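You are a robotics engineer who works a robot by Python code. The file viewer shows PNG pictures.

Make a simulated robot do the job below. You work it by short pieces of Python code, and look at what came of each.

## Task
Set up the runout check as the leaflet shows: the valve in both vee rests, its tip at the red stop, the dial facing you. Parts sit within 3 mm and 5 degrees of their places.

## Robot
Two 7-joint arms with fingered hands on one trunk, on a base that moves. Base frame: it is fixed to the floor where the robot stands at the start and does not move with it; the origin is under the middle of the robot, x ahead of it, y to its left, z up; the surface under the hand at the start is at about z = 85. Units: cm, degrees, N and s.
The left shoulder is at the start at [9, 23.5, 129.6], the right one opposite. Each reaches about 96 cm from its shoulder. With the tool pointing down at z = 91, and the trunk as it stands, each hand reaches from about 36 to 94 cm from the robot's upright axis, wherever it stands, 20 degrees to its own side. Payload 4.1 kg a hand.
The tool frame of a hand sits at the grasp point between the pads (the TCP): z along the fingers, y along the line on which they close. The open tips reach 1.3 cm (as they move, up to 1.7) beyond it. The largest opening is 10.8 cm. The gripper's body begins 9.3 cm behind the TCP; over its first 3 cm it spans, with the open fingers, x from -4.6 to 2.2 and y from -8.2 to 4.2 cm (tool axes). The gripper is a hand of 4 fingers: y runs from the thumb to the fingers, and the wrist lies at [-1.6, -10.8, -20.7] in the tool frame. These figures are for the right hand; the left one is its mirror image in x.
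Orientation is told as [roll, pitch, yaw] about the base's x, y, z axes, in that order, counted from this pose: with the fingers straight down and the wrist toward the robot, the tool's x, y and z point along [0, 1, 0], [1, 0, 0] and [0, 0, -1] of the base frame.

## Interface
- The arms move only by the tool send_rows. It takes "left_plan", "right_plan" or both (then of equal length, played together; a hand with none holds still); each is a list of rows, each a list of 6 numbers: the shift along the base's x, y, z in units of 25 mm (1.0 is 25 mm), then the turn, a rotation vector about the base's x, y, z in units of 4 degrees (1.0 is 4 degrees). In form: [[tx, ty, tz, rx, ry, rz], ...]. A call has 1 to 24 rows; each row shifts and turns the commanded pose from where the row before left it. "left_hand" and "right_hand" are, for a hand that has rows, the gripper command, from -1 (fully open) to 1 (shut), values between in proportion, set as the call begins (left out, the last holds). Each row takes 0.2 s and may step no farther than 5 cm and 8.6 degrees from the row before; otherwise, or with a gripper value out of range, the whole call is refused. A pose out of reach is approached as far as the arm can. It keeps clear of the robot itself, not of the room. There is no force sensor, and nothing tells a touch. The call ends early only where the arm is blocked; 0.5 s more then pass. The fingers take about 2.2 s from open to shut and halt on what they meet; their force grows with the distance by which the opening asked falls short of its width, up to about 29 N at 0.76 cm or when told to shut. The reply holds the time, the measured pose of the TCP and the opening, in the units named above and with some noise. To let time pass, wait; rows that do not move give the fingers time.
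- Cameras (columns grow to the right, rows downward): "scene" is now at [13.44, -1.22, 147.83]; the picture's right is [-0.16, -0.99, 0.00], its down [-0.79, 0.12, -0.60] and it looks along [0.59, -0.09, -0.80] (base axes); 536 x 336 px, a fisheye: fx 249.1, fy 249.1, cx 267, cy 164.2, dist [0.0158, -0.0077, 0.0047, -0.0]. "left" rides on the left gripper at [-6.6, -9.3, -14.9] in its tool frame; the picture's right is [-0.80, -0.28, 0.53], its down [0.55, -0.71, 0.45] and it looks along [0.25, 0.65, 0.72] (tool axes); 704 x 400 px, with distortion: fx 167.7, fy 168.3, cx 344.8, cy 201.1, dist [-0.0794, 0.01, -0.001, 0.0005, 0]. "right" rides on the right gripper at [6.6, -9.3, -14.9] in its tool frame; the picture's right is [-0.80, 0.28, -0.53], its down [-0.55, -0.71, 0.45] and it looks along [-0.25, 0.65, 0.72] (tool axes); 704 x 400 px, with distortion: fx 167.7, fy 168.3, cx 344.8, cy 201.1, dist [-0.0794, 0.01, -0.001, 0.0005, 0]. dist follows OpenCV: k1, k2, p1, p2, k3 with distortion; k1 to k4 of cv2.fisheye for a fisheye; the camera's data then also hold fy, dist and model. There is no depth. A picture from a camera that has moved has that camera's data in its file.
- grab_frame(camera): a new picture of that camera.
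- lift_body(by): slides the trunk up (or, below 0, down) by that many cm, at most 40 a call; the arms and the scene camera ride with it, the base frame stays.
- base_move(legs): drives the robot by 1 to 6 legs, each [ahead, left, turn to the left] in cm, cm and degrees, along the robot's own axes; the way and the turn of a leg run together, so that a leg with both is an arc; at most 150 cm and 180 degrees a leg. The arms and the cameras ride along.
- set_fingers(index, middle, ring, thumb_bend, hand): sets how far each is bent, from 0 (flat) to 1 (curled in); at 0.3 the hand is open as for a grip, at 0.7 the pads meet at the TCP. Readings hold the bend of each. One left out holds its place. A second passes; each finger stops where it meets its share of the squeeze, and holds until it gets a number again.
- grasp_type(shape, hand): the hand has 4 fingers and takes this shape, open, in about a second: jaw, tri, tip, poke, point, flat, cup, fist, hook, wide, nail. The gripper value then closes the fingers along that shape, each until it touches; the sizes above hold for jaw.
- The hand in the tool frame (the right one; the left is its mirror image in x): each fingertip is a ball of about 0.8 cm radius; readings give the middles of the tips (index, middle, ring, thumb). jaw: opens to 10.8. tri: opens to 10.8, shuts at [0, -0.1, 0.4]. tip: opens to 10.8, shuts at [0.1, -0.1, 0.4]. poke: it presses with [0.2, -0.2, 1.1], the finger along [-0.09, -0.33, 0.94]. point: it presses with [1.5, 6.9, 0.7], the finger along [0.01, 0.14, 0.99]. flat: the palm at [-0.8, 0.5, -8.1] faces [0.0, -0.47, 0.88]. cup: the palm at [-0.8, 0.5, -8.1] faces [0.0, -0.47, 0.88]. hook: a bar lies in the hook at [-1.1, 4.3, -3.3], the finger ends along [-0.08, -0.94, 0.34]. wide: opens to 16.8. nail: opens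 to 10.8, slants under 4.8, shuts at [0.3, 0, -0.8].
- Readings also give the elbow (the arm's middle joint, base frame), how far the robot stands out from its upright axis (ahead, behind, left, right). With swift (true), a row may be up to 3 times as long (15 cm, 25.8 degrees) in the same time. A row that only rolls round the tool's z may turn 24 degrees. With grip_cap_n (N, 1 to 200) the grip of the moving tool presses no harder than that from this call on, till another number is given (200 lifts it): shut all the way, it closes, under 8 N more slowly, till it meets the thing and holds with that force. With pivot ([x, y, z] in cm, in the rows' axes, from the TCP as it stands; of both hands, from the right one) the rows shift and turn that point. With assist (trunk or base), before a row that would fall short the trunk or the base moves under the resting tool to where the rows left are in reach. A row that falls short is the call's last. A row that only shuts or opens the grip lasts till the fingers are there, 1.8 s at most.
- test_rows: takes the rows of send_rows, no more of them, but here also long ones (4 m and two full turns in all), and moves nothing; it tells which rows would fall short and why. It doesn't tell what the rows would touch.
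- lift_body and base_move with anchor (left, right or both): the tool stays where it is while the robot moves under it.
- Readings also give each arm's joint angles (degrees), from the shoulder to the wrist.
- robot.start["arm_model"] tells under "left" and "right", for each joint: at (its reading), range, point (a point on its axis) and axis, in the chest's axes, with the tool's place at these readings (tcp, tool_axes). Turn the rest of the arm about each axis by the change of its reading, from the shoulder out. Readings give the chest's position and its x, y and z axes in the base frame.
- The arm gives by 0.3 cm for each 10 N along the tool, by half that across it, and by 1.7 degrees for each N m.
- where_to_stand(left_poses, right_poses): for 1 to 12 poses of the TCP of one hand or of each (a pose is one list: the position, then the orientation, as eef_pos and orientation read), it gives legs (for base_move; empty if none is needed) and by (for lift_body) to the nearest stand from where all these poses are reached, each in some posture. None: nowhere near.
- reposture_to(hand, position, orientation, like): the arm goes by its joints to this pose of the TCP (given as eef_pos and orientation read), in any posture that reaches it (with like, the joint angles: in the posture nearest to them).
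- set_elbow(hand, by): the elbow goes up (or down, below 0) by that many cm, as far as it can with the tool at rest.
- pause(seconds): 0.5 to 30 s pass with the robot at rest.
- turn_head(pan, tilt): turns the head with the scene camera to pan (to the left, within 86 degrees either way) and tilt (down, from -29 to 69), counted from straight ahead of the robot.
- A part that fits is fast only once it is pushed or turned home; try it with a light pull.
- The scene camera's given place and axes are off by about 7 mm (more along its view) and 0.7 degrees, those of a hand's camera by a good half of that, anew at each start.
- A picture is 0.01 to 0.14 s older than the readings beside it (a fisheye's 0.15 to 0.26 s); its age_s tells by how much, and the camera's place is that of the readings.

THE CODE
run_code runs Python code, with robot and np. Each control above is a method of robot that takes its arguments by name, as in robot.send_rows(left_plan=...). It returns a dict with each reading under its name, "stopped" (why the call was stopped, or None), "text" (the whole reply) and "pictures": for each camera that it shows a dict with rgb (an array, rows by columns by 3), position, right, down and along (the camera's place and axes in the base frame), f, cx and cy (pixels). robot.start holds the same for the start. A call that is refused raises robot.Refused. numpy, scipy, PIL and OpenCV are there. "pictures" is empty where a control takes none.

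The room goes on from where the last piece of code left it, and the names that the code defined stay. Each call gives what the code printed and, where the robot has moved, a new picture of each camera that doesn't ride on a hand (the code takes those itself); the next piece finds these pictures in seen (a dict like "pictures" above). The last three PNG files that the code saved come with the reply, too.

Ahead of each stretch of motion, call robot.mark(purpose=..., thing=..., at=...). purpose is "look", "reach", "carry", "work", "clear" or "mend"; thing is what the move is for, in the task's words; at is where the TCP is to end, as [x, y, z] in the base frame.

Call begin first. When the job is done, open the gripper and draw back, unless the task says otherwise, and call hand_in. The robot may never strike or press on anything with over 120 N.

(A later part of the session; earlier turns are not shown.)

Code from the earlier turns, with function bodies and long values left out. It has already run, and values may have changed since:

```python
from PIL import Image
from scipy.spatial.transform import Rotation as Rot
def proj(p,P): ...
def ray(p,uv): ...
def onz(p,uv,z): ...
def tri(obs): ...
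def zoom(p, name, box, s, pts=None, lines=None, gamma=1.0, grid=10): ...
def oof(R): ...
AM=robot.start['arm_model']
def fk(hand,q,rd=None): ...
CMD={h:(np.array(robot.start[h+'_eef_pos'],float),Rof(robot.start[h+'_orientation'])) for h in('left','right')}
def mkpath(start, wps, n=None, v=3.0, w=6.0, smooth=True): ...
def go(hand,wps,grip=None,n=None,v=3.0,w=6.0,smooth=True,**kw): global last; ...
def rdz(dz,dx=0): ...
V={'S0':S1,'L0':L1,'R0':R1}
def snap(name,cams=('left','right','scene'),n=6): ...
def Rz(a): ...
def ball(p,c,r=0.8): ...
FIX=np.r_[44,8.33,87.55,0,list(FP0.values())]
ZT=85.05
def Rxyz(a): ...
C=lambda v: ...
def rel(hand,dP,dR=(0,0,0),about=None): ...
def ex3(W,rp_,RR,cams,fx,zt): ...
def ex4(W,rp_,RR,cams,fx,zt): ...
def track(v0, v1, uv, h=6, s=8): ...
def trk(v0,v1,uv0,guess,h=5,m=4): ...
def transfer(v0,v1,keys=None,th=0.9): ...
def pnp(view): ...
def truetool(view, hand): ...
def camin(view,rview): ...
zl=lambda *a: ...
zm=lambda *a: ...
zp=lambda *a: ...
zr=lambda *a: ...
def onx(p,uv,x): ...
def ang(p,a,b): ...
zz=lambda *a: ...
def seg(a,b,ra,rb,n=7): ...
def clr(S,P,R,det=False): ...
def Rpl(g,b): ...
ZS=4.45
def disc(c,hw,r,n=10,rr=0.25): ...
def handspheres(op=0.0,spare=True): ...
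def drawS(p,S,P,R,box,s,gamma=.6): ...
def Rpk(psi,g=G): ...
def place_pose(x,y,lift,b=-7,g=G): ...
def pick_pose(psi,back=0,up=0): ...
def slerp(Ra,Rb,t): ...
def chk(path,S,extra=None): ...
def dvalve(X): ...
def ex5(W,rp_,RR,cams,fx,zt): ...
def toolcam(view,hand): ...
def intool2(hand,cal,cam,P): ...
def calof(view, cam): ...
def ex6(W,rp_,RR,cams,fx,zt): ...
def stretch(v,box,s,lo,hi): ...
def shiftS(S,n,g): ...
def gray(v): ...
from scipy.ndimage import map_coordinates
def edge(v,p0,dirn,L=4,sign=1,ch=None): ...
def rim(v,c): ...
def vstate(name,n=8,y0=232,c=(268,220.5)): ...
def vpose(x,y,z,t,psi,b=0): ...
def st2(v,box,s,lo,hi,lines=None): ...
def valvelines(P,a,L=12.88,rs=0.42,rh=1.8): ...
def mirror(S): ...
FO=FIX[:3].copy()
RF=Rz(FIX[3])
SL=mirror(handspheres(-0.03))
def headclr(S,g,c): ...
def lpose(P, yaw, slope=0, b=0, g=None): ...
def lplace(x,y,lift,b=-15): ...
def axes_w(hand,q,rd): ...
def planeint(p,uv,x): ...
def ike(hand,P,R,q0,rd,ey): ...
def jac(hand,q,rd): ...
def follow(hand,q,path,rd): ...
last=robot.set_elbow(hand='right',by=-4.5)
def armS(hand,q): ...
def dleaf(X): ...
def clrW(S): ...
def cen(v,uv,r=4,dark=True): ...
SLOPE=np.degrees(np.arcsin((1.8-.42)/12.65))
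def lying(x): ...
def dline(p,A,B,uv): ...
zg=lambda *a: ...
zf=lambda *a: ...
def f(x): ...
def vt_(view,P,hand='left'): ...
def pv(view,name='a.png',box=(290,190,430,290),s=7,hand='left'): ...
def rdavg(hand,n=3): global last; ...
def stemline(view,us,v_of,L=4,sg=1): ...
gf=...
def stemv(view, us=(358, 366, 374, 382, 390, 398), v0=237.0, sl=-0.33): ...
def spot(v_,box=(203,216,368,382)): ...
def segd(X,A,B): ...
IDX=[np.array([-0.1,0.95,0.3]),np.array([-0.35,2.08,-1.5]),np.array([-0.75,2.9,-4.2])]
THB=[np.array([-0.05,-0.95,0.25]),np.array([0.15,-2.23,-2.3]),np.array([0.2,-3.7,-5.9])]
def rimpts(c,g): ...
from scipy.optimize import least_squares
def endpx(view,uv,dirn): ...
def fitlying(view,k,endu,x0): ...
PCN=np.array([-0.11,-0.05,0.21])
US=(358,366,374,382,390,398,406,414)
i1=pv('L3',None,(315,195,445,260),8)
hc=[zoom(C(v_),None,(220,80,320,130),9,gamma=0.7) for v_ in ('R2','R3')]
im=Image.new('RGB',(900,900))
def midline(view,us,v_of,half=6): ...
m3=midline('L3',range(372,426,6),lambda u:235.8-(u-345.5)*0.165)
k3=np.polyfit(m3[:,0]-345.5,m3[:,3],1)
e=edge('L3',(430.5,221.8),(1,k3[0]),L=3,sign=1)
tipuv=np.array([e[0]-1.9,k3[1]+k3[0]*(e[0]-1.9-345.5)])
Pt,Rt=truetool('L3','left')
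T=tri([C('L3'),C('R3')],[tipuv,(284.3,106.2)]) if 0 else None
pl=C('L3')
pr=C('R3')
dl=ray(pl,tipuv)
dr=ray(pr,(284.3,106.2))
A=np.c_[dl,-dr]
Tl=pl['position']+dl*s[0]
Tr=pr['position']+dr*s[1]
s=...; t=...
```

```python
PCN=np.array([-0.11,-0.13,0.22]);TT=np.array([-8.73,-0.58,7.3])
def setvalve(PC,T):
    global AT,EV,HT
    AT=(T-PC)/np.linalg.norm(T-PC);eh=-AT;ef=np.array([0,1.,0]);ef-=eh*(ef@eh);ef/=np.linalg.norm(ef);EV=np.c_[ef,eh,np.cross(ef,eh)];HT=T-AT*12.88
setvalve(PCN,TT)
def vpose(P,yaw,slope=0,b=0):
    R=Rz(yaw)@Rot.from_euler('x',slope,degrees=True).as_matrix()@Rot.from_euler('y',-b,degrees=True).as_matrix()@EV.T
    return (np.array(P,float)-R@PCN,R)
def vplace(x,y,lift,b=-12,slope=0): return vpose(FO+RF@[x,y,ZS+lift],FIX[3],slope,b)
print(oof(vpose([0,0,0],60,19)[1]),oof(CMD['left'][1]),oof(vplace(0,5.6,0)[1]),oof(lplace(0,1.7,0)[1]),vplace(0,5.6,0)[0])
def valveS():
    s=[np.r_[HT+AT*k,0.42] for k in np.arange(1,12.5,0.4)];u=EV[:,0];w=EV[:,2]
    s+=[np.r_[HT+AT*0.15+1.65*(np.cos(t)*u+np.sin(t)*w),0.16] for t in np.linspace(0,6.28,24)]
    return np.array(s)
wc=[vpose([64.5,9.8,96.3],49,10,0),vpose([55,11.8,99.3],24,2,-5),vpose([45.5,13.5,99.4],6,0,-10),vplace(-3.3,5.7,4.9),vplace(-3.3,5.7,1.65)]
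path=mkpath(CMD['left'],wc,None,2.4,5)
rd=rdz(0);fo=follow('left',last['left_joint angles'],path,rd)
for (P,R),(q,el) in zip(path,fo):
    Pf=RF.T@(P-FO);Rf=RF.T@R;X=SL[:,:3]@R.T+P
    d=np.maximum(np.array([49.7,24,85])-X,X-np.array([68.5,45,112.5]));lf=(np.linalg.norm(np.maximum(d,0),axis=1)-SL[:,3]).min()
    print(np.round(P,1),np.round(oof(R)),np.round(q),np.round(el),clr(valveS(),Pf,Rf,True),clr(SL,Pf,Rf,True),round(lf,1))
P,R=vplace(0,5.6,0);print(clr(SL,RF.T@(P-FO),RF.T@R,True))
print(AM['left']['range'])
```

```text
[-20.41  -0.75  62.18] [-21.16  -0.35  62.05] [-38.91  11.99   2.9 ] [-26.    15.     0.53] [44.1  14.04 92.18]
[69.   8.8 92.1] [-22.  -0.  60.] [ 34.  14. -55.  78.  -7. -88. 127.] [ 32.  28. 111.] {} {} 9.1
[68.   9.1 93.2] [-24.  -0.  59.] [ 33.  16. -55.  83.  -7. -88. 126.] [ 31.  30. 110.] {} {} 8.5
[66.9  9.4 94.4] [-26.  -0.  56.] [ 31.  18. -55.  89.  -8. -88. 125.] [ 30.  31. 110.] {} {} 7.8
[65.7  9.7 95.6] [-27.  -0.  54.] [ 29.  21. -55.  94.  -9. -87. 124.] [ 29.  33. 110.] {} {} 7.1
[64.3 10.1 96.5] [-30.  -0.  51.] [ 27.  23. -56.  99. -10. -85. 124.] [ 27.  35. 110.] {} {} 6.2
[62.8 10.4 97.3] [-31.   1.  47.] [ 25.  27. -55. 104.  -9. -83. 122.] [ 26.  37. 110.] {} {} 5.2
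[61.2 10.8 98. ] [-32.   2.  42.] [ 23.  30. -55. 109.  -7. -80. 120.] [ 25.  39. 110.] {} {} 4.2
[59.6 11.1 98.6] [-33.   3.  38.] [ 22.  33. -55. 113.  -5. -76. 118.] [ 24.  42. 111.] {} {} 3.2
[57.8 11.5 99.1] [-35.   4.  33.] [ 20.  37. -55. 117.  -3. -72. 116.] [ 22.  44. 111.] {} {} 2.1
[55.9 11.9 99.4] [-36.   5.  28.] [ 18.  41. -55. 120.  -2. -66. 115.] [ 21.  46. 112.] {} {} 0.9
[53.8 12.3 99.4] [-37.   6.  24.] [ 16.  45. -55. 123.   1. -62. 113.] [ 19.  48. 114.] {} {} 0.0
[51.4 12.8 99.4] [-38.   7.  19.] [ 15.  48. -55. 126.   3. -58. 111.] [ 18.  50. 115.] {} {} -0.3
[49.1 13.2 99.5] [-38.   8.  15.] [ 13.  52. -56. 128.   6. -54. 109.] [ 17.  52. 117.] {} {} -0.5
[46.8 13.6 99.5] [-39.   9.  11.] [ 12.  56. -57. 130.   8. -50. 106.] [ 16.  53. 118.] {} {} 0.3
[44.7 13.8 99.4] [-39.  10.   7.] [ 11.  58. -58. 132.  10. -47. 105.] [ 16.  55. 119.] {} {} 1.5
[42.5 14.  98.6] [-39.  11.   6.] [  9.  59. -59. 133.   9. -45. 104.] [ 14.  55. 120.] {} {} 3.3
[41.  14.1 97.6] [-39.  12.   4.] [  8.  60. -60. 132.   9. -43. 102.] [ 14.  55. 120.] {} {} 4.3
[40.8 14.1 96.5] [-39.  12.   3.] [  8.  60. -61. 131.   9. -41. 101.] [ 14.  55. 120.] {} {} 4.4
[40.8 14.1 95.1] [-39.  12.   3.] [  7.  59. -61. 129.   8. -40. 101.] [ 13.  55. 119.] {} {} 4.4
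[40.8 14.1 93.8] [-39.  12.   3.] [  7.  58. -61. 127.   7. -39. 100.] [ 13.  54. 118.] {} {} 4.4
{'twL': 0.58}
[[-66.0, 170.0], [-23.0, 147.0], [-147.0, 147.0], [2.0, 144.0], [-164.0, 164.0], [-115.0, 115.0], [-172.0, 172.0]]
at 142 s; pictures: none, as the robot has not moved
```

```python
def chk(hand,wps,v=2.4,w=5,S=None,load=None,every=2):
    path=mkpath(CMD[hand],wps,None,v,w);fo=follow(hand,last[hand+'_joint angles'],path,rd)
    for i,((P,R),(q,el)) in enumerate(zip(path,fo)):
        if i%every and i!=len(path)-1: continue
        Pf=RF.T@(P-FO);Rf=RF.T@R;Sh=SL if S is None else S
        print(np.round(P,1),np.round(oof(R)),np.round(q),np.round(el),'load',None if load is None else round(clr(load,Pf,Rf),1),'hand',clrW(np.c_[Sh[:,:3]@R.T+P,Sh[:,3]]),'arm',clrW(armS(hand,q)))
    print(len(path))
for b in (0,-10):
    wc=[vpose([64,8.8,96.3],49,10,0),vpose([54,9.5,99.3],26,2,b*.4),vpose([45,11.5,99.5],8,0,b*.8),vplace(-3.3,5.3,4.9,b),vplace(-3.3,5.7,1.65,b)]
    chk('left',wc,load=valveS())
Image.fromarray(V['S0']['rgb']).resize((1072,672),Image.BICUBIC).save('a.png')
Image.fromarray(V['R0']['rgb']).resize((1056,600),Image.BICUBIC).save('b.png')
Image.fromarray(V['L0']['rgb']).resize((1056,600),Image.BICUBIC).save('c.png')
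```

```text
[69.   8.7 92. ] [-22.  -0.  61.] [ 35.  13. -55.  78.  -7. -88. 127.] [ 32.  28. 111.] load 3.1 hand (6.0, 9.9) arm (3.7, 15.1)
[66.9  8.8 94.2] [-25.  -0.  57.] [ 31.  17. -56.  88.  -8. -88. 126.] [ 30.  31. 110.] load 5.9 hand (8.3, 8.5) arm (4.8, 15.1)
[64.1  9.  96.3] [-29.  -0.  52.] [ 28.  22. -56.  98. -11. -87. 124.] [ 28.  34. 109.] load 8.7 hand (8.0, 7.6) arm (6.2, 15.9)
[60.8  9.2 97.8] [-32.   0.  44.] [ 24.  28. -57. 108. -11. -82. 122.] [ 25.  38. 110.] load 7.9 hand (6.1, 7.3) arm (8.2, 16.8)
[56.9  9.5 99. ] [-35.   0.  35.] [ 20.  34. -58. 117. -11. -75. 119.] [ 22.  42. 110.] load 4.4 hand (4.2, 7.9) arm (10.4, 18.4)
[52.7  9.9 99.5] [-38.  -0.  25.] [ 15.  41. -60. 123. -12. -65. 117.] [ 19.  46. 112.] load 2.0 hand (2.4, 8.5) arm (13.3, 20.3)
[48.1 10.9 99.6] [-39.   0.  17.] [ 12.  48. -61. 128. -12. -56. 115.] [ 16.  50. 114.] load 2.4 hand (2.5, 9.8) arm (17.1, 22.4)
[44.1 12.1 99.5] [-39.   0.   9.] [  8.  55. -62. 130. -12. -46. 112.] [ 14.  53. 117.] load 2.4 hand (3.2, 11.4) arm (19.5, 24.3)
[40.9 13.6 97.5] [-39.   0.   4.] [  4.  59. -62. 129. -15. -37. 111.] [ 11.  55. 119.] load 1.8 hand (3.8, 12.2) arm (17.7, 25.1)
[40.8 14.  95.1] [-39.   0.   3.] [  2.  57. -61. 124. -16. -33. 111.] [ 10.  55. 118.] load 1.8 hand (2.4, 10.9) arm (15.2, 23.8)
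[40.8 14.1 93.9] [-39.   0.   3.] [  2.  56. -61. 122. -17. -31. 111.] [ 10.  54. 117.] load 2.0 hand (1.5, 10.4) arm (14.0, 23.2)
20
[69.   8.7 92. ] [-22.  -0.  61.] [ 35.  13. -55.  78.  -7. -88. 127.] [ 32.  28. 111.] load 3.1 hand (6.0, 9.9) arm (3.7, 15.1)
[66.9  8.8 94.2] [-25.  -0.  57.] [ 31.  17. -56.  88.  -8. -88. 126.] [ 30.  31. 110.] load 5.9 hand (8.3, 8.5) arm (4.8, 15.1)
[64.1  9.  96.3] [-29.  -0.  52.] [ 28.  22. -56.  98. -11. -87. 124.] [ 28.  34. 109.] load 8.7 hand (8.0, 7.6) arm (6.1, 15.9)
[60.8  9.2 97.8] [-32.   1.  44.] [ 24.  28. -56. 108.  -9. -82. 121.] [ 25.  38. 110.] load 7.9 hand (6.2, 7.2) arm (8.5, 16.5)
[56.9  9.5 99. ] [-35.   3.  35.] [ 20.  34. -57. 117.  -7. -75. 118.] [ 22.  42. 110.] load 4.4 hand (4.4, 7.7) arm (11.0, 17.8)
[52.6  9.9 99.4] [-37.   5.  26.] [ 16.  41. -57. 124.  -5. -66. 115.] [ 20.  46. 112.] load 2.0 hand (2.4, 8.4) arm (13.9, 19.3)
[48.1 10.9 99.6] [-38.   7.  17.] [ 13.  48. -59. 129.  -1. -58. 112.] [ 17.  50. 115.] load 2.4 hand (2.6, 9.6) arm (17.6, 21.0)
[44.1 12.1 99.4] [-39.   8.   9.] [ 11.  55. -60. 132.   3. -50. 108.] [ 15.  53. 118.] load 2.4 hand (3.3, 11.2) arm (20.9, 22.5)
[40.9 13.6 97.5] [-39.  10.   4.] [  8.  60. -62. 132.   4. -42. 105.] [ 14.  55. 120.] load 1.8 hand (3.8, 11.8) arm (20.7, 22.8)
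[40.8 14.  95.1] [-39.  10.   3.] [  7.  59. -62. 128.   3. -38. 103.] [ 13.  55. 119.] load 1.8 hand (2.2, 10.6) arm (18.4, 21.5)
[40.8 14.1 93.8] [-39.  10.   3.] [  7.  58. -62. 126.   3. -37. 103.] [ 13.  55. 118.] load 2.0 hand (1.4, 10.0) arm (17.2, 20.9)
20
at 142 s; pictures: a.png, b.png, c.png
```

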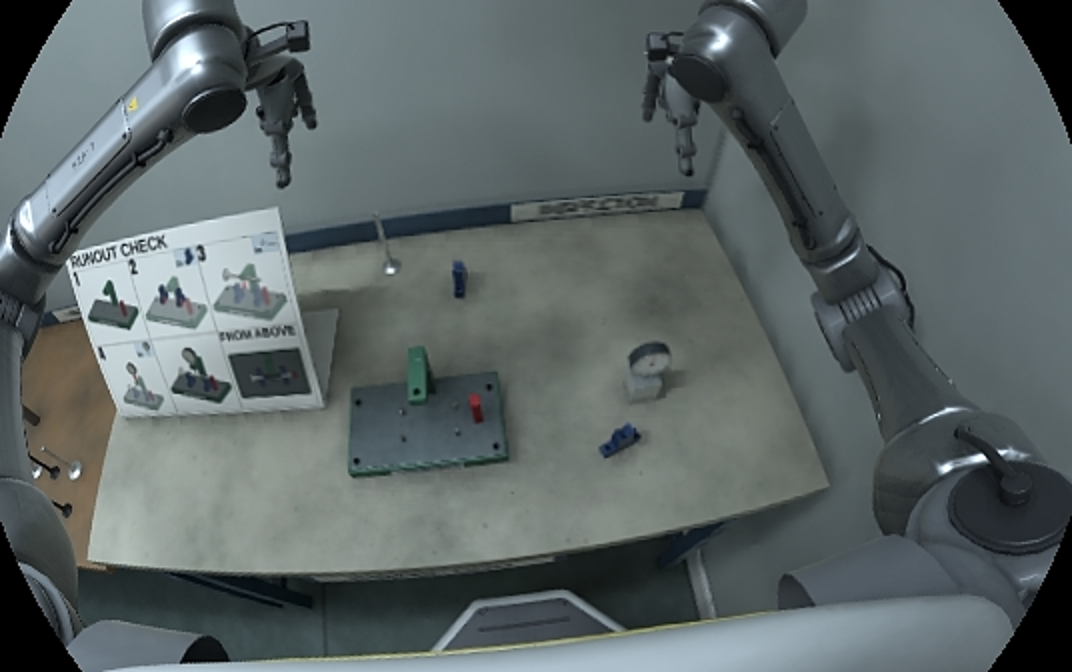

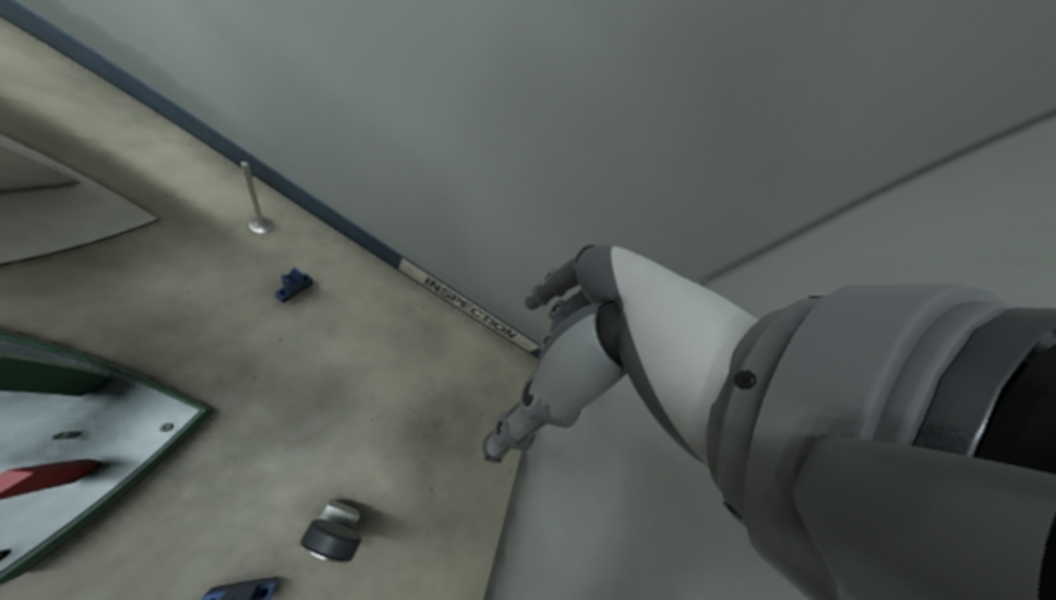

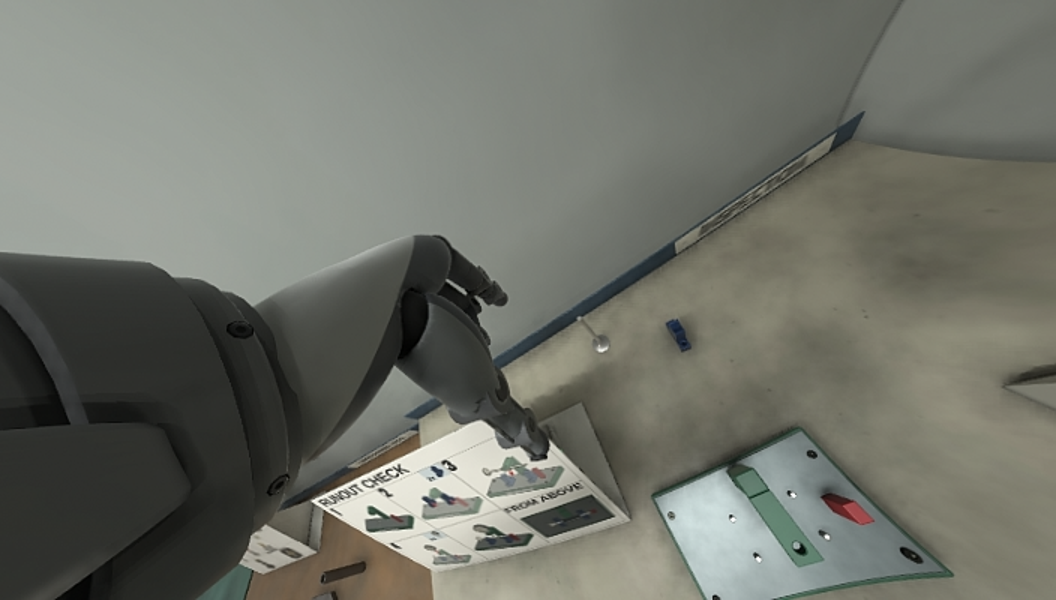

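```python
go('left',[CMD['left']],grip=1.0,n=2,grip_cap_n=12)
snap('4',('left',),6)
m4=midline('L4',range(372,426,6),lambda u:236.7-(u-345.5)*0.175);k4=np.polyfit(m4[:,0]-345.5,m4[:,3],1);e4=edge('L4',(430.5,221.8),(1,k4[0]),L=3,sign=1);print(k3,k4,e4)
ok=abs(k4[1]-k3[1])<0.5 and abs(k4[0]-k3[0])<0.02
if ok:
    b=0
    wc=[vpose([64,8.8,96.3],49,10,0),vpose([54,9.5,99.4],26,2,0),vpose([45,11.5,99.6],8,0,0),vplace(-3.3,5.3,4.9,b),vplace(-3.3,5.7,1.65,b)]
    robot.mark(purpose='carry',thing='valve',at=list(np.round(vplace(0,5.6,0,0)[0],1)))
    go('left',wc,n=24)
    snap('5',n=8)
    pv('L5','a.png',(290,170,490,290),5)
    zoom(C('R5'),'b.png',(0,40,240,250),5,gamma=0.8,grid=20)
else: pv('L4','a.png',(315,195,445,260),8)
```

```text
left t 142.5 pos [69.66, 8.68, 91.3] [-21.0, -0.6, 61.9] cmd [69.7   8.64 91.13] [-21.16  -0.35  62.05] open 0.6 tips [[-0.26, 0.42, 0.2], [0.82, -0.25, -6.28], [2.65, -0.54, -7.06], [-0.1, -0.74, 0.14]] q [36.1, 11.9, -55.5, 73.2, -6.1, -87.2, 127.6] elb [32.26, 26.65, 111.83] chest [0.42, 0.01, 141.08] [-0.38, -0.22, 0.2]
code54:13: RuntimeWarning: invalid value encountered in scalar divide
  return np.array(p0)+dirn*(w@t/w.sum())
[ -0.18 236.77] [nan nan] [nan nan]
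tipdist 1.1725186565679884 mid [-0.18 -0.16  0.17] [[345.99 236.39]]
at 143 s; pictures: scene, a.png
```

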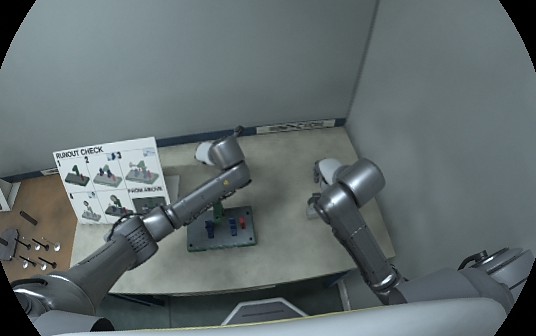

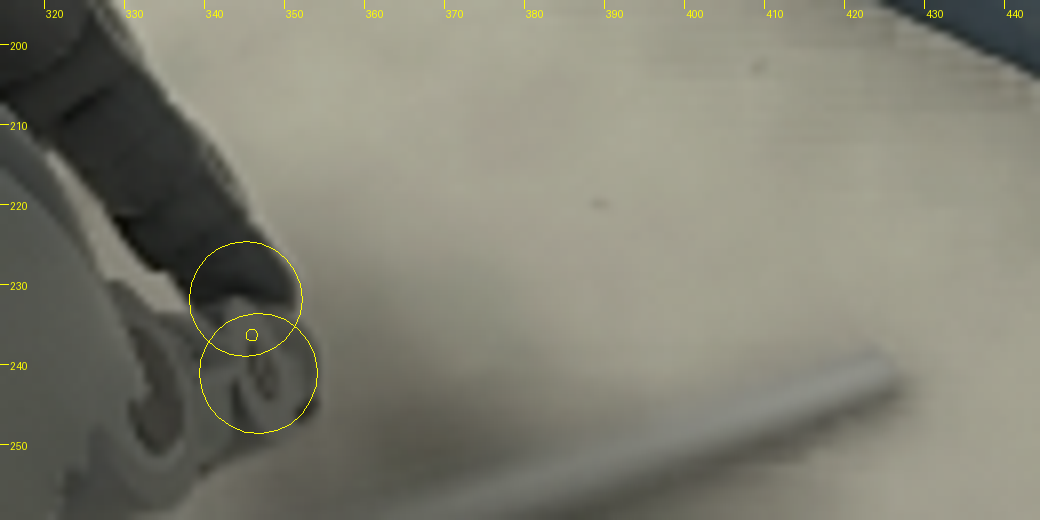

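```python
snap('5',n=8)
zoom(C('L5'),'a.png',(280,180,480,320),5,gamma=0.8)
zoom(C('R5'),'b.png',(200,70,320,150),8,gamma=0.8)
ims=[]
im=Image.new('RGB',(4*330,2*352))
for i,v_ in enumerate(('LK','LL','LQ','LT','LU','LZ','L1','L3')): im.paste(st2(v_,(326,218,366,262),8,20,120),((i%4)*330,(i//4)*352))
im.save('c.png')
```

```text
at 143 s; pictures: a.png, b.png, c.png
```

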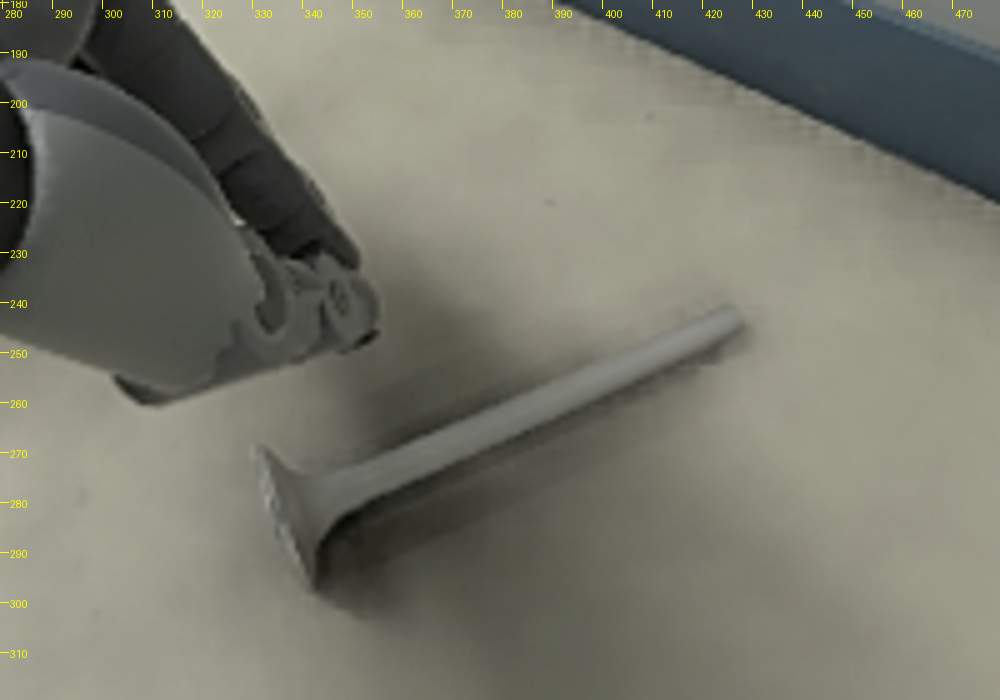

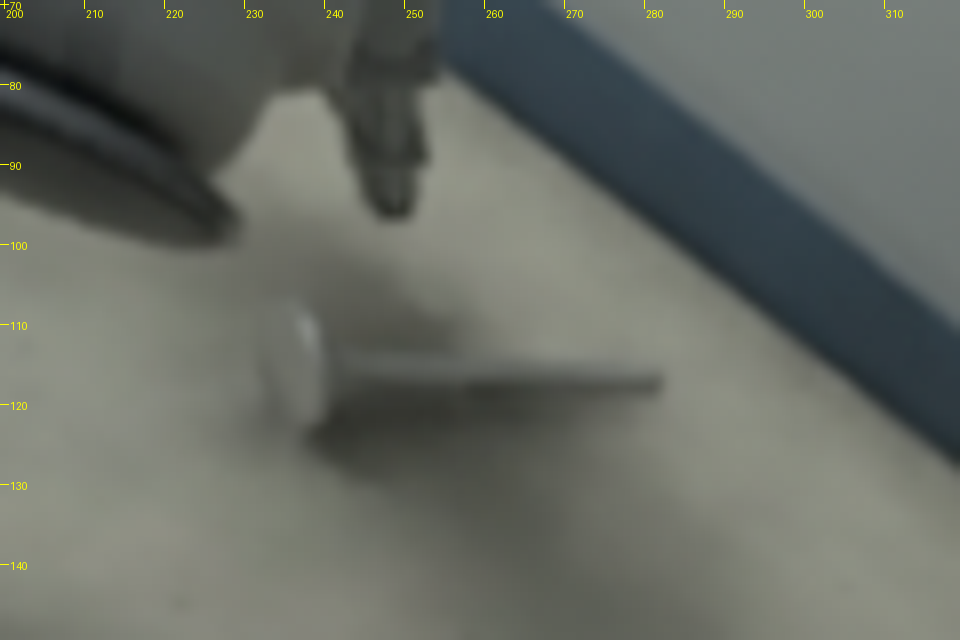

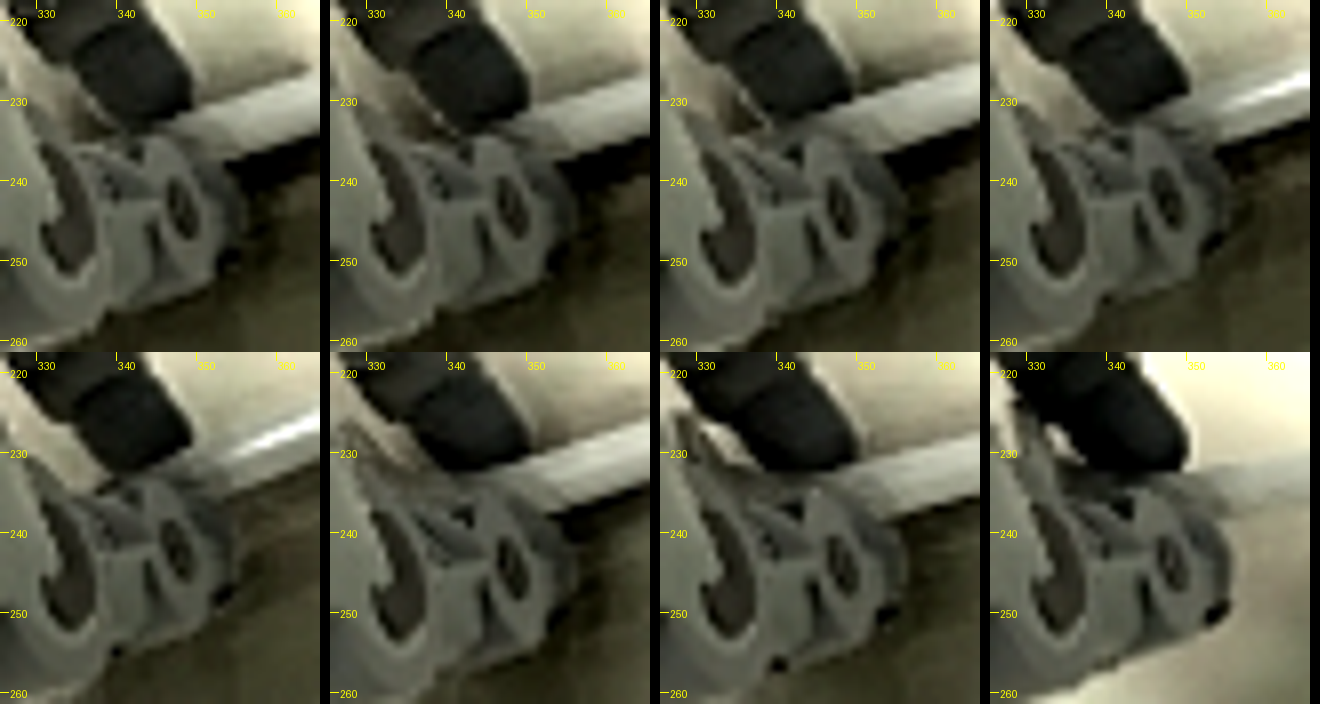

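```python
p=C('L5')
m=midline('L5',range(358,420,6),lambda u:277.3-(u-350)*0.455);print(m)
k=np.polyfit(m[:,0]-350,m[:,3],2);print(k)
st2('L5',(322,258,372,304),18,40,150).save('a.png')
st2('L5',(400,232,440,262),18,40,170).save('b.png')
```

```text
[[358.   268.   279.54 273.77]
 [364.   265.28 276.69 270.98]
 [370.   262.47 273.85 268.16]
 [376.   259.85 270.89 265.37]
 [382.   257.33 268.5  262.91]
 [388.   255.14 265.79 260.46]
 [394.   251.81 263.02 257.42]
 [400.   250.01 260.39 255.2 ]
 [406.   248.28 257.72 253.  ]
 [412.   245.56 254.67 250.12]
 [418.   242.57 252.16 247.36]]
[  0.    -0.46 277.35]
at 143 s; pictures: a.png, b.png
```

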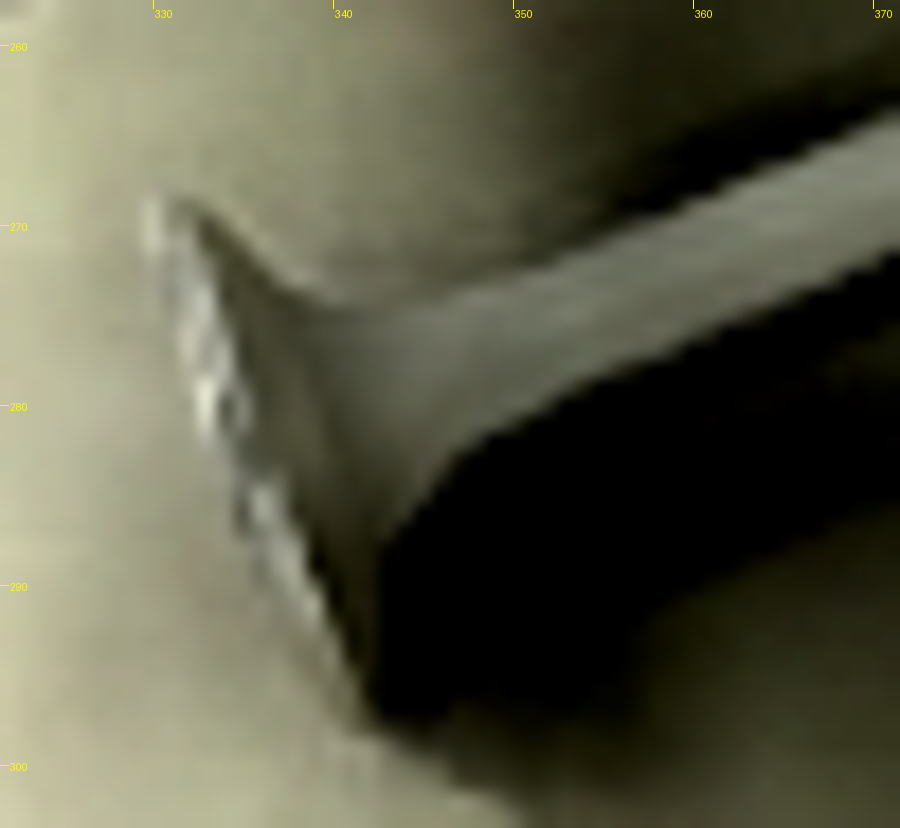

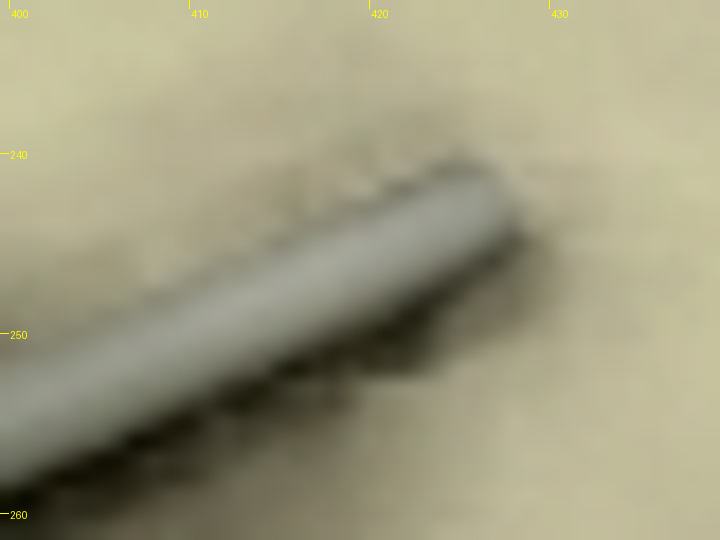

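```python
def reg(v0,v1,mask):
    g0=gf(gray(v0),0.6);g1=gf(gray(v1),0.6);yy,xx=np.nonzero(mask);a=g0[yy,xx];a=(a-a.mean())/a.std()
    def res(d):
        b=map_coordinates(g1,[yy+d[1],xx+d[0]],order=3);return (b-b.mean())/b.std()-a
    best=min((least_squares(res,[0,s],diff_step=None) for s in(-2,0,2)),key=lambda o:o.cost);return best.x,round(np.sqrt(2*best.cost/len(a)),2)
from PIL import ImageDraw
def pm(poly):
    im=Image.new('L',(704,400));ImageDraw.Draw(im).polygon(poly,fill=1);return np.array(im)>0
mT=pm([(342,240),(349,238),(351,248),(348,252),(342,250)])
mT2=pm([(329,240),(337,238),(338,254),(329,254)])
mI=pm([(333,217),(342,213),(349,223),(350,226),(344,227),(335,226)])
mI2=pm([(318,203),(332,197),(340,211),(326,219)])
for v_ in ('LK','LL','LP','LQ','LR','LT','LU','LV','LY','LZ','L1','L2','L3','LJ','LO'):
    r=[reg('LK',v_,m_) for m_ in (mT,mT2,mI,mI2)]
    print(v_,'thumb',r[0],'thumbIP',r[1][0],'idx',r[2],'idxPIP',r[3][0],'gap',round(r[0][0][1]-r[2][0][1],2))
```

```text
LK thumb (array([0., 0.]), np.float32(0.0)) thumbIP [0. 0.] idx (array([-0.,  0.]), np.float32(0.0)) idxPIP [ 0. -0.] gap 0.0
LL thumb (array([-0.07, -0.28]), np.float32(0.11)) thumbIP [ 0.04 -0.  ] idx (array([0.91, 0.48]), np.float32(0.1)) idxPIP [0.7 0.4] gap -0.77
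LP thumb (array([-0.05,  0.12]), np.float32(0.16)) thumbIP [0.09 1.  ] idx (array([-0.59, -0.68]), np.float32(0.1)) idxPIP [-0.32 -0.58] gap 0.8
LQ thumb (array([-0.13, -0.01]), np.float32(0.15)) thumbIP [0.1  1.14] idx (array([-0.55, -0.45]), np.float32(0.09)) idxPIP [-0.26 -0.32] gap 0.44
LR thumb (array([-0.17, -0.4 ]), np.float32(0.19)) thumbIP [0.13 0.86] idx (array([-0.44, -0.44]), np.float32(0.07)) idxPIP [-0.3  -0.42] gap 0.04
LT thumb (array([-0.42, -1.29]), np.float32(0.22)) thumbIP [0.05 0.32] idx (array([ 0.55, -0.21]), np.float32(0.1)) idxPIP [ 0.47 -0.39] gap -1.08
LU thumb (array([-0.46, -1.29]), np.float32(0.27)) thumbIP [0.08 0.51] idx (array([-0.12,  0.  ]), np.float32(0.08)) idxPIP [-0.1   0.06] gap -1.29
LV thumb (array([-0.35, -1.2 ]), np.float32(0.2)) thumbIP [0.04 0.03] idx (array([-0.27, -0.07]), np.float32(0.1)) idxPIP [-0.12  0.05] gap -1.12
LY thumb (array([0.18, 1.68]), np.float32(0.25)) thumbIP [0.12 2.28] idx (array([-0.74, -0.77]), np.float32(0.16)) idxPIP [-0.37 -0.63] gap 2.45
LZ thumb (array([0.04, 0.95]), np.float32(0.2)) thumbIP [0.13 1.79] idx (array([0.66, 0.36]), np.float32(0.15)) idxPIP [0.6  0.16] gap 0.59
L1 thumb (array([0.01, 0.54]), np.float32(0.17)) thumbIP [0.11 1.38] idx (array([0.32, 0.7 ]), np.float32(0.15)) idxPIP [0.26 0.5 ] gap -0.16
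L2 thumb (array([0.04, 0.68]), np.float32(0.25)) thumbIP [0.1  1.39] idx (array([0.4 , 0.69]), np.float32(0.19)) idxPIP [0.37 0.62] gap -0.0
L3 thumb (array([-0.07,  0.24]), np.float32(0.29)) thumbIP [0.08 0.87] idx (array([0.55, 0.79]), np.float32(0.2)) idxPIP [0.34 0.56] gap -0.55
LJ thumb (array([0.81, 4.79]), np.float32(0.24)) thumbIP [0.21 4.02] idx (array([-1.18, -3.19]), np.float32(0.13)) idxPIP [-0.77 -2.42] gap 7.98
LO thumb (array([0.71, 3.85]), np.float32(0.25)) thumbIP [0.2  2.91] idx (array([-1.21, -3.04]), np.float32(0.15)) idxPIP [-0.75 -2.17] gap 6.89
at 143 s; pictures: none, as the robot has not moved
```

```python
p=C('L5')
def res(x):
    H,a=lying(x);return np.r_[proj(p,H)[0]-[335.0,283.3],proj(p,H+a*x[3])[0]-[426.9,243.1]]
o=least_squares(res,[67,8,-28,12.88]);print(o.x,o.fun)
H1,a1=lying(o.x);yv=o.x[2]
zoom(p,'a.png',(320,230,440,305),9,lines=valvelines(H1,a1,o.x[3]),gamma=0.8)
zoom(C('R5'),'b.png',(220,95,300,135),12,lines=valvelines(H1,a1,o.x[3]),gamma=0.8)
pc0=np.array([-0.08,0,-0.1])
for c in (1.75,1.9):
  for pc0 in (np.array([-0.11,0,0.22]),np.array([-0.08,0,-0.1])):
    out=[]
    for nm,F,r in(('idx',IDX,0.68),('thb',THB,0.78)):
        for g in range(0,100):
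            X,h,up=rimpts(c,g);ds=[segd(X,F[i],F[i+1]) for i in range(2)]
            if min(d[0].min() for d in ds)<r: out.append((nm,g));break
    print(c,pc0,out)
print(np.round(last['left_fingertips'],2))
```

```text
[ 65.47   7.29 -24.18  12.85] [-0.  0. -0.  0.]
1.75 [-0.11  0.    0.22] [('idx', 48), ('thb', 25)]
1.75 [-0.08  0.   -0.1 ] [('idx', 57), ('thb', 27)]
1.9 [-0.11  0.    0.22] [('idx', 54), ('thb', 30)]
1.9 [-0.08  0.   -0.1 ] [('idx', 62), ('thb', 33)]
[[-0.26  0.42  0.2 ]
 [ 0.82 -0.25 -6.28]
 [ 2.65 -0.54 -7.06]
 [-0.1  -0.74  0.14]]
at 143 s; pictures: a.png, b.png
```

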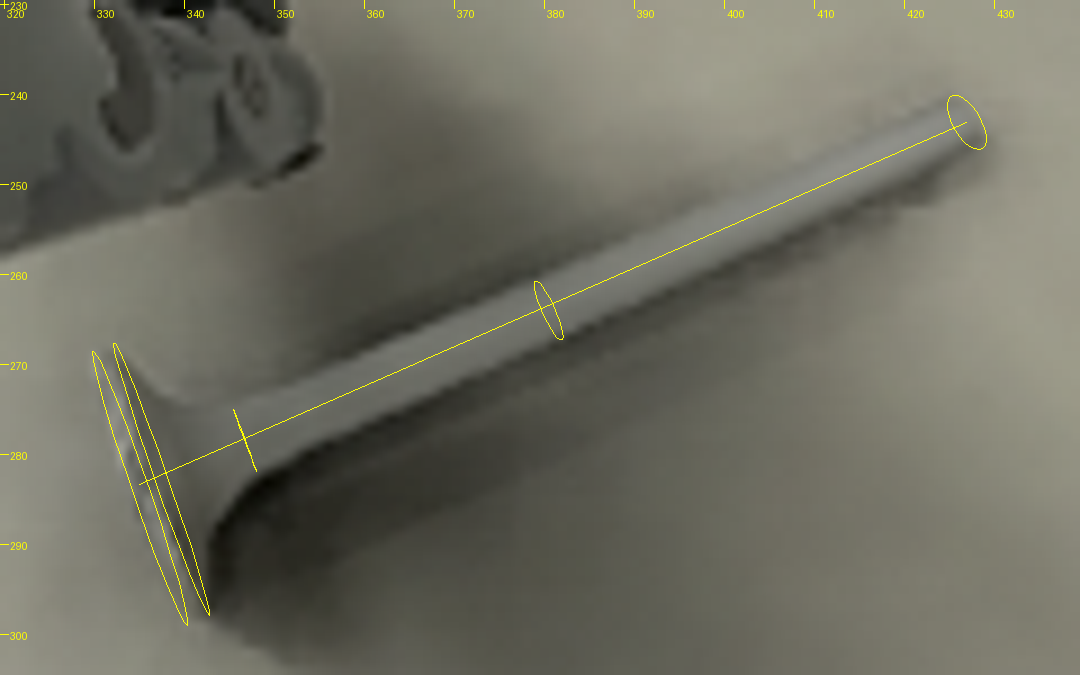

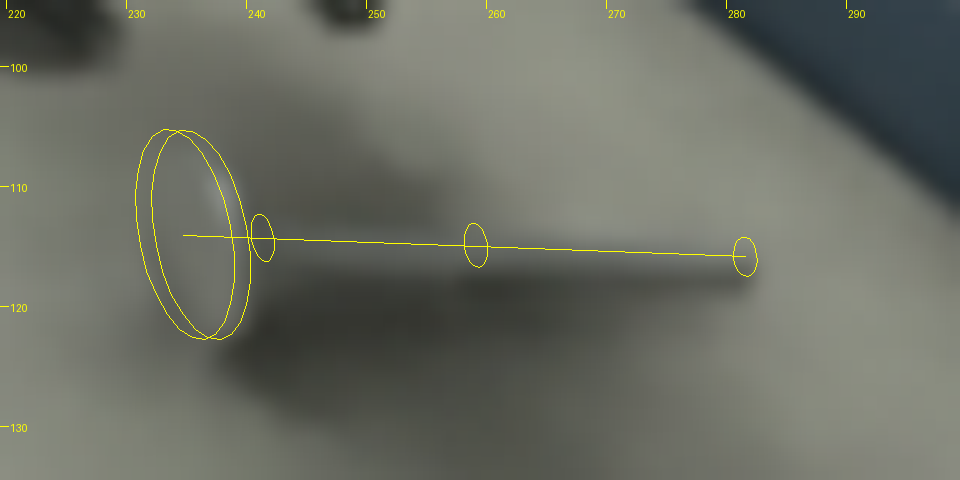

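```python
PCN=np.array([-0.08,-0.06,-0.08]);CN=1.8
Pt,Rt=truetool('L5','left');P,R=CMD['left']
def grippose(GN,b=0):
    Rn=lpose([0,0,0],yv+90,SLOPE,b,GN)[1];Pn=H1+a1*CN-Rn@PCN
    return (P+(Pn-Pt),Rn@Rt.T@R)
for GN,b in((27,0),(34,0),(38,0),(34,-8)):
    tgt=grippose(GN,b);print(GN,b,tgt[0],oof(tgt[1]))
    chk('left',[(tgt[0]+[0,0,2.6],tgt[1]),tgt],every=10)
q=last['left_joint angles'];print(armS('left',q))
Image.fromarray(V['R5']['rgb']).crop((0,0,400,250)).resize((1200,750),Image.BICUBIC).save('a.png')
```

```text
27 0 [67.14  6.6  86.56] [-20.97   0.18  66.01]
[68.4  7.6 90.7] [-21.  -0.  63.] [ 35.  11. -56.  74.  -7. -89. 129.] [ 32.  26. 111.] load None hand (4.7, 11.3) arm (2.9, 15.7)
[67.1  6.6 86.6] [-21.   0.  66.] [ 34.   7. -58.  67.  -9. -86. 134.] [ 31.  24. 110.] load None hand (0.6, 12.7) arm (0.1, 16.4)
4
34 0 [67.15  6.6  86.56] [-27.97   0.21  65.98]
[68.4  7.6 90.7] [-23.  -0.  63.] [ 34.  11. -56.  75.  -9. -88. 131.] [ 31.  26. 110.] load None hand (4.7, 11.1) arm (2.4, 15.8)
[67.1  6.6 86.6] [-28.   0.  66.] [ 31.   9. -59.  69. -14. -82. 140.] [ 29.  25. 109.] load None hand (0.6, 12.0) arm (-1.3, 16.7)
4
38 0 [67.16  6.59 86.56] [-31.97   0.22  65.97]
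[68.8  7.9 91. ] [-24.  -0.  63.] [ 34.  12. -56.  75.  -8. -87. 131.] [ 31.  27. 110.] load None hand (5.0, 10.8) arm (2.7, 15.6)
[67.2  6.6 86.6] [-32.   0.  66.] [ 30.  10. -59.  70. -17. -80. 144.] [ 29.  26. 108.] load None hand (0.6, 11.6) arm (-2.2, 16.5)
5
34 -8 [67.14  6.58 86.55] [-27.89   8.16  66.86]
[68.8  7.9 91. ] [-23.   1.  63.] [ 34.  12. -55.  75.  -7. -88. 130.] [ 32.  27. 110.] load None hand (5.0, 10.7) arm (3.2, 15.5)
[67.1  6.6 86.6] [-28.   8.  67.] [ 30.  10. -54.  73.  -9. -80. 138.] [ 29.  26. 109.] load None hand (0.5, 11.1) arm (-0.2, 15.1)
5
[[ 37.17  17.62 104.78   5.  ]
 [ 38.55  16.07 104.81   5.  ]
 [ 39.92  14.52 104.83   5.  ]
 [ 41.29  12.97 104.85   5.  ]
 [ 42.66  11.43 104.87   5.  ]
 [ 44.03   9.88 104.89   5.  ]
 [ 45.4    8.33 104.92   5.  ]
 [ 46.77   6.78 104.94   5.  ]
 [ 48.14   5.23 104.96   5.  ]
 [ 49.51   3.68 104.98   5.  ]
 [ 50.88   2.14 105.01   5.  ]
 [ 52.25   0.59 105.03   5.  ]
 [ 32.51  26.52 111.19   6.  ]
 [ 34.97  24.06 110.     5.67]
 [ 37.43  21.6  108.8    5.33]
 [ 39.88  19.14 107.61   5.  ]
 [ 59.02   4.39 112.09   4.8 ]
 [ 57.33   3.44 110.33   4.8 ]
 [ 55.64   2.49 108.56   4.8 ]
 [ 53.95   1.54 106.79   4.8 ]
 [ 52.25   0.59 105.03   4.8 ]]
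at 143 s; pictures: a.png
```

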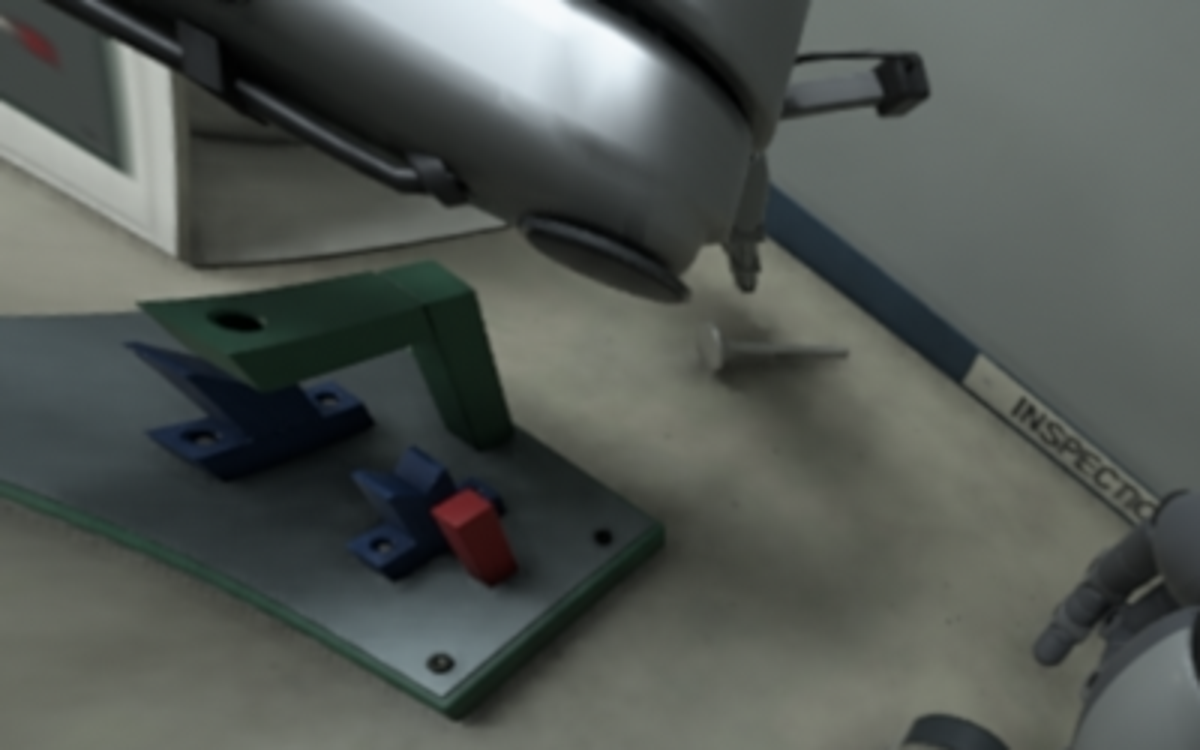

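```python
for nm,q in (('LX',[35.6,10.7,-58.4,66.1,-6.5,-81.1,131.4]),('LO',[40.9,4.8,-57.6,53.6,-3.6,-79.5,133.2]),('now',last['left_joint angles'])): print(nm,clrW(armS('left',q)))
def elbow_q(hand,q,by):
    q=np.array(q,float);P0,R0=fk(hand,q,rd)[:2];z0=fk(hand,q,rd)[2][3][2]
    for it in range(400):
        J=jac(hand,q,rd)[2];n=np.linalg.svd(J)[2][-1];z=fk(hand,q,rd)[2][3][2]
        if abs(z-z0-by)<0.15: break
        if (fk(hand,q+0.3*n,rd)[2][3][2]-z)*(z0+by-z)<0: n=-n
        q=follow(hand,q+0.5*n,[(P0,R0)],rd)[0][0]
    return q
for by in (0,4,8):
    q0=elbow_q('left',last['left_joint angles'],by)
    for GN,b in((22,0),(27,0),(27,-8),(32,-8),(32,-14)):
        tgt=grippose(GN,b);fo=follow('left',q0,mkpath(CMD['left'],[tgt],6),rd);q,el=fo[-1]
        print(by,GN,b,np.round(q),np.round(el),clrW(armS('left',q)),clrW(np.c_[SL[:,:3]@tgt[1].T+tgt[0],SL[:,3]]))
```

```text
LX (0.1, 14.3)
LO (1.3, 14.6)
now (3.4, 14.9)
0 22 0 [ 36.   6. -57.  65.  -5. -89. 131.] [ 32.  23. 111.] (1.2, 16.1) (0.6, 13.2)
0 27 0 [ 34.   7. -58.  67.  -9. -86. 134.] [ 31.  24. 110.] (0.1, 16.4) (0.6, 12.7)
0 27 -8 [ 33.   9. -53.  70.  -3. -84. 132.] [ 31.  25. 110.] (1.4, 15.3) (0.5, 11.7)
0 32 -8 [ 31.  10. -54.  72.  -7. -81. 137.] [ 29.  26. 109.] (0.3, 15.2) (0.5, 11.2)
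0 32 -14 [ 30.  10. -51.  74.  -3. -80. 135.] [ 29.  26. 109.] (1.3, 13.1) (0.4, 10.6)
4 22 0 [ 43.  12. -72.  68.   9. -90. 141.] [ 35.  25. 114.] (2.3, 14.2) (0.6, 13.2)
4 27 0 [ 41.  13. -72.  70.   5. -88. 145.] [ 35.  27. 113.] (1.1, 14.4) (0.6, 12.7)
4 27 -8 [ 40.  16. -68.  74.  10. -84. 144.] [ 34.  28. 113.] (2.2, 14.2) (0.5, 11.7)
4 32 -8 [ 38.  16. -69.  75.   5. -82. 148.] [ 33.  29. 112.] (1.0, 14.6) (0.5, 11.2)
4 32 -14 [ 37.  18. -66.  77.   9. -79. 147.] [ 33.  30. 112.] (1.8, 13.7) (0.4, 10.6)
8 22 0 [ 50.  15. -83.  71.  20. -88. 150.] [ 38.  27. 117.] (3.1, 13.3) (0.6, 13.2)
8 27 0 [ 48.  17. -84.  73.  16. -87. 154.] [ 38.  28. 116.] (1.8, 13.4) (0.6, 12.7)
8 27 -8 [ 47.  19. -80.  76.  19. -83. 154.] [ 38.  30. 117.] (2.8, 13.3) (0.5, 11.7)
8 32 -8 [ 45.  20. -81.  77.  14. -81. 158.] [ 37.  30. 116.] (1.4, 13.5) (0.5, 11.2)
8 32 -14 [ 45.  22. -78.  79.  18. -77. 157.] [ 36.  32. 116.] (2.1, 13.1) (0.4, 10.6)
at 143 s; pictures: none, as the robot has not moved
```

```python
tgt=grippose(25,-9);print(tgt[0],oof(tgt[1]))
robot.mark(purpose='mend',thing='valve',at=list(np.round(tgt[0],1)))
go('left',[(tgt[0]+[0.1,0,2.8],tgt[1]),tgt],grip=0.63,n=8,grip_cap_n=7)
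snap('6',('left','right'),8)
k=stemv('L6',us=US,v0=234.5);print(k,proj(toolcam('L6','left'),PCN))
Pt,Rt=truetool('L6','left');pc=Pt+Rt@PCN;s=(pc-H1)@a1;print(' c',s,'off',(H1+a1*s-pc)@Rt,H1+a1*s-pc)
p=C('L6');tp=np.array(last['left_fingertips'])@Rt.T+Pt
zoom(p,'a.png',(300,180,460,280),6,lines=valvelines(H1,a1,12.85)+[ball(p,tp[0]),ball(p,tp[3]),ball(p,pc,0.08)],gamma=0.8)
Image.fromarray(V['R6']['rgb']).crop((0,0,400,250)).resize((1200,750),Image.BICUBIC).save('b.png')
```

```text
[67.13  6.59 86.56] [-18.87   9.12  67.01]
left t 145.1 pos [67.11, 6.79, 86.61] [-18.5, 8.8, 66.9] cmd [67.13  6.59 86.56] [-18.87   9.12  67.01] open 2.03 tips [[-0.06, 1.7, 0.42], [0.95, -0.48, -5.06], [2.74, -0.78, -6.01], [0.15, -1.9, 0.25]] q [33.8, 8.3, -52.7, 69.2, -1.0, -85.1, 130.6] elb [30.52, 24.89, 110.59] chest [0.4, 0.0, 141.12] [-0.38, -0.22, 0.2]
[ -0.35 234.11] [[343.81 235.4 ]]
 c 1.7094422086837164 off [-0.07 -0.08 -0.16] [-0.   -0.06  0.18]
at 145 s; pictures: scene, a.png, b.png
```

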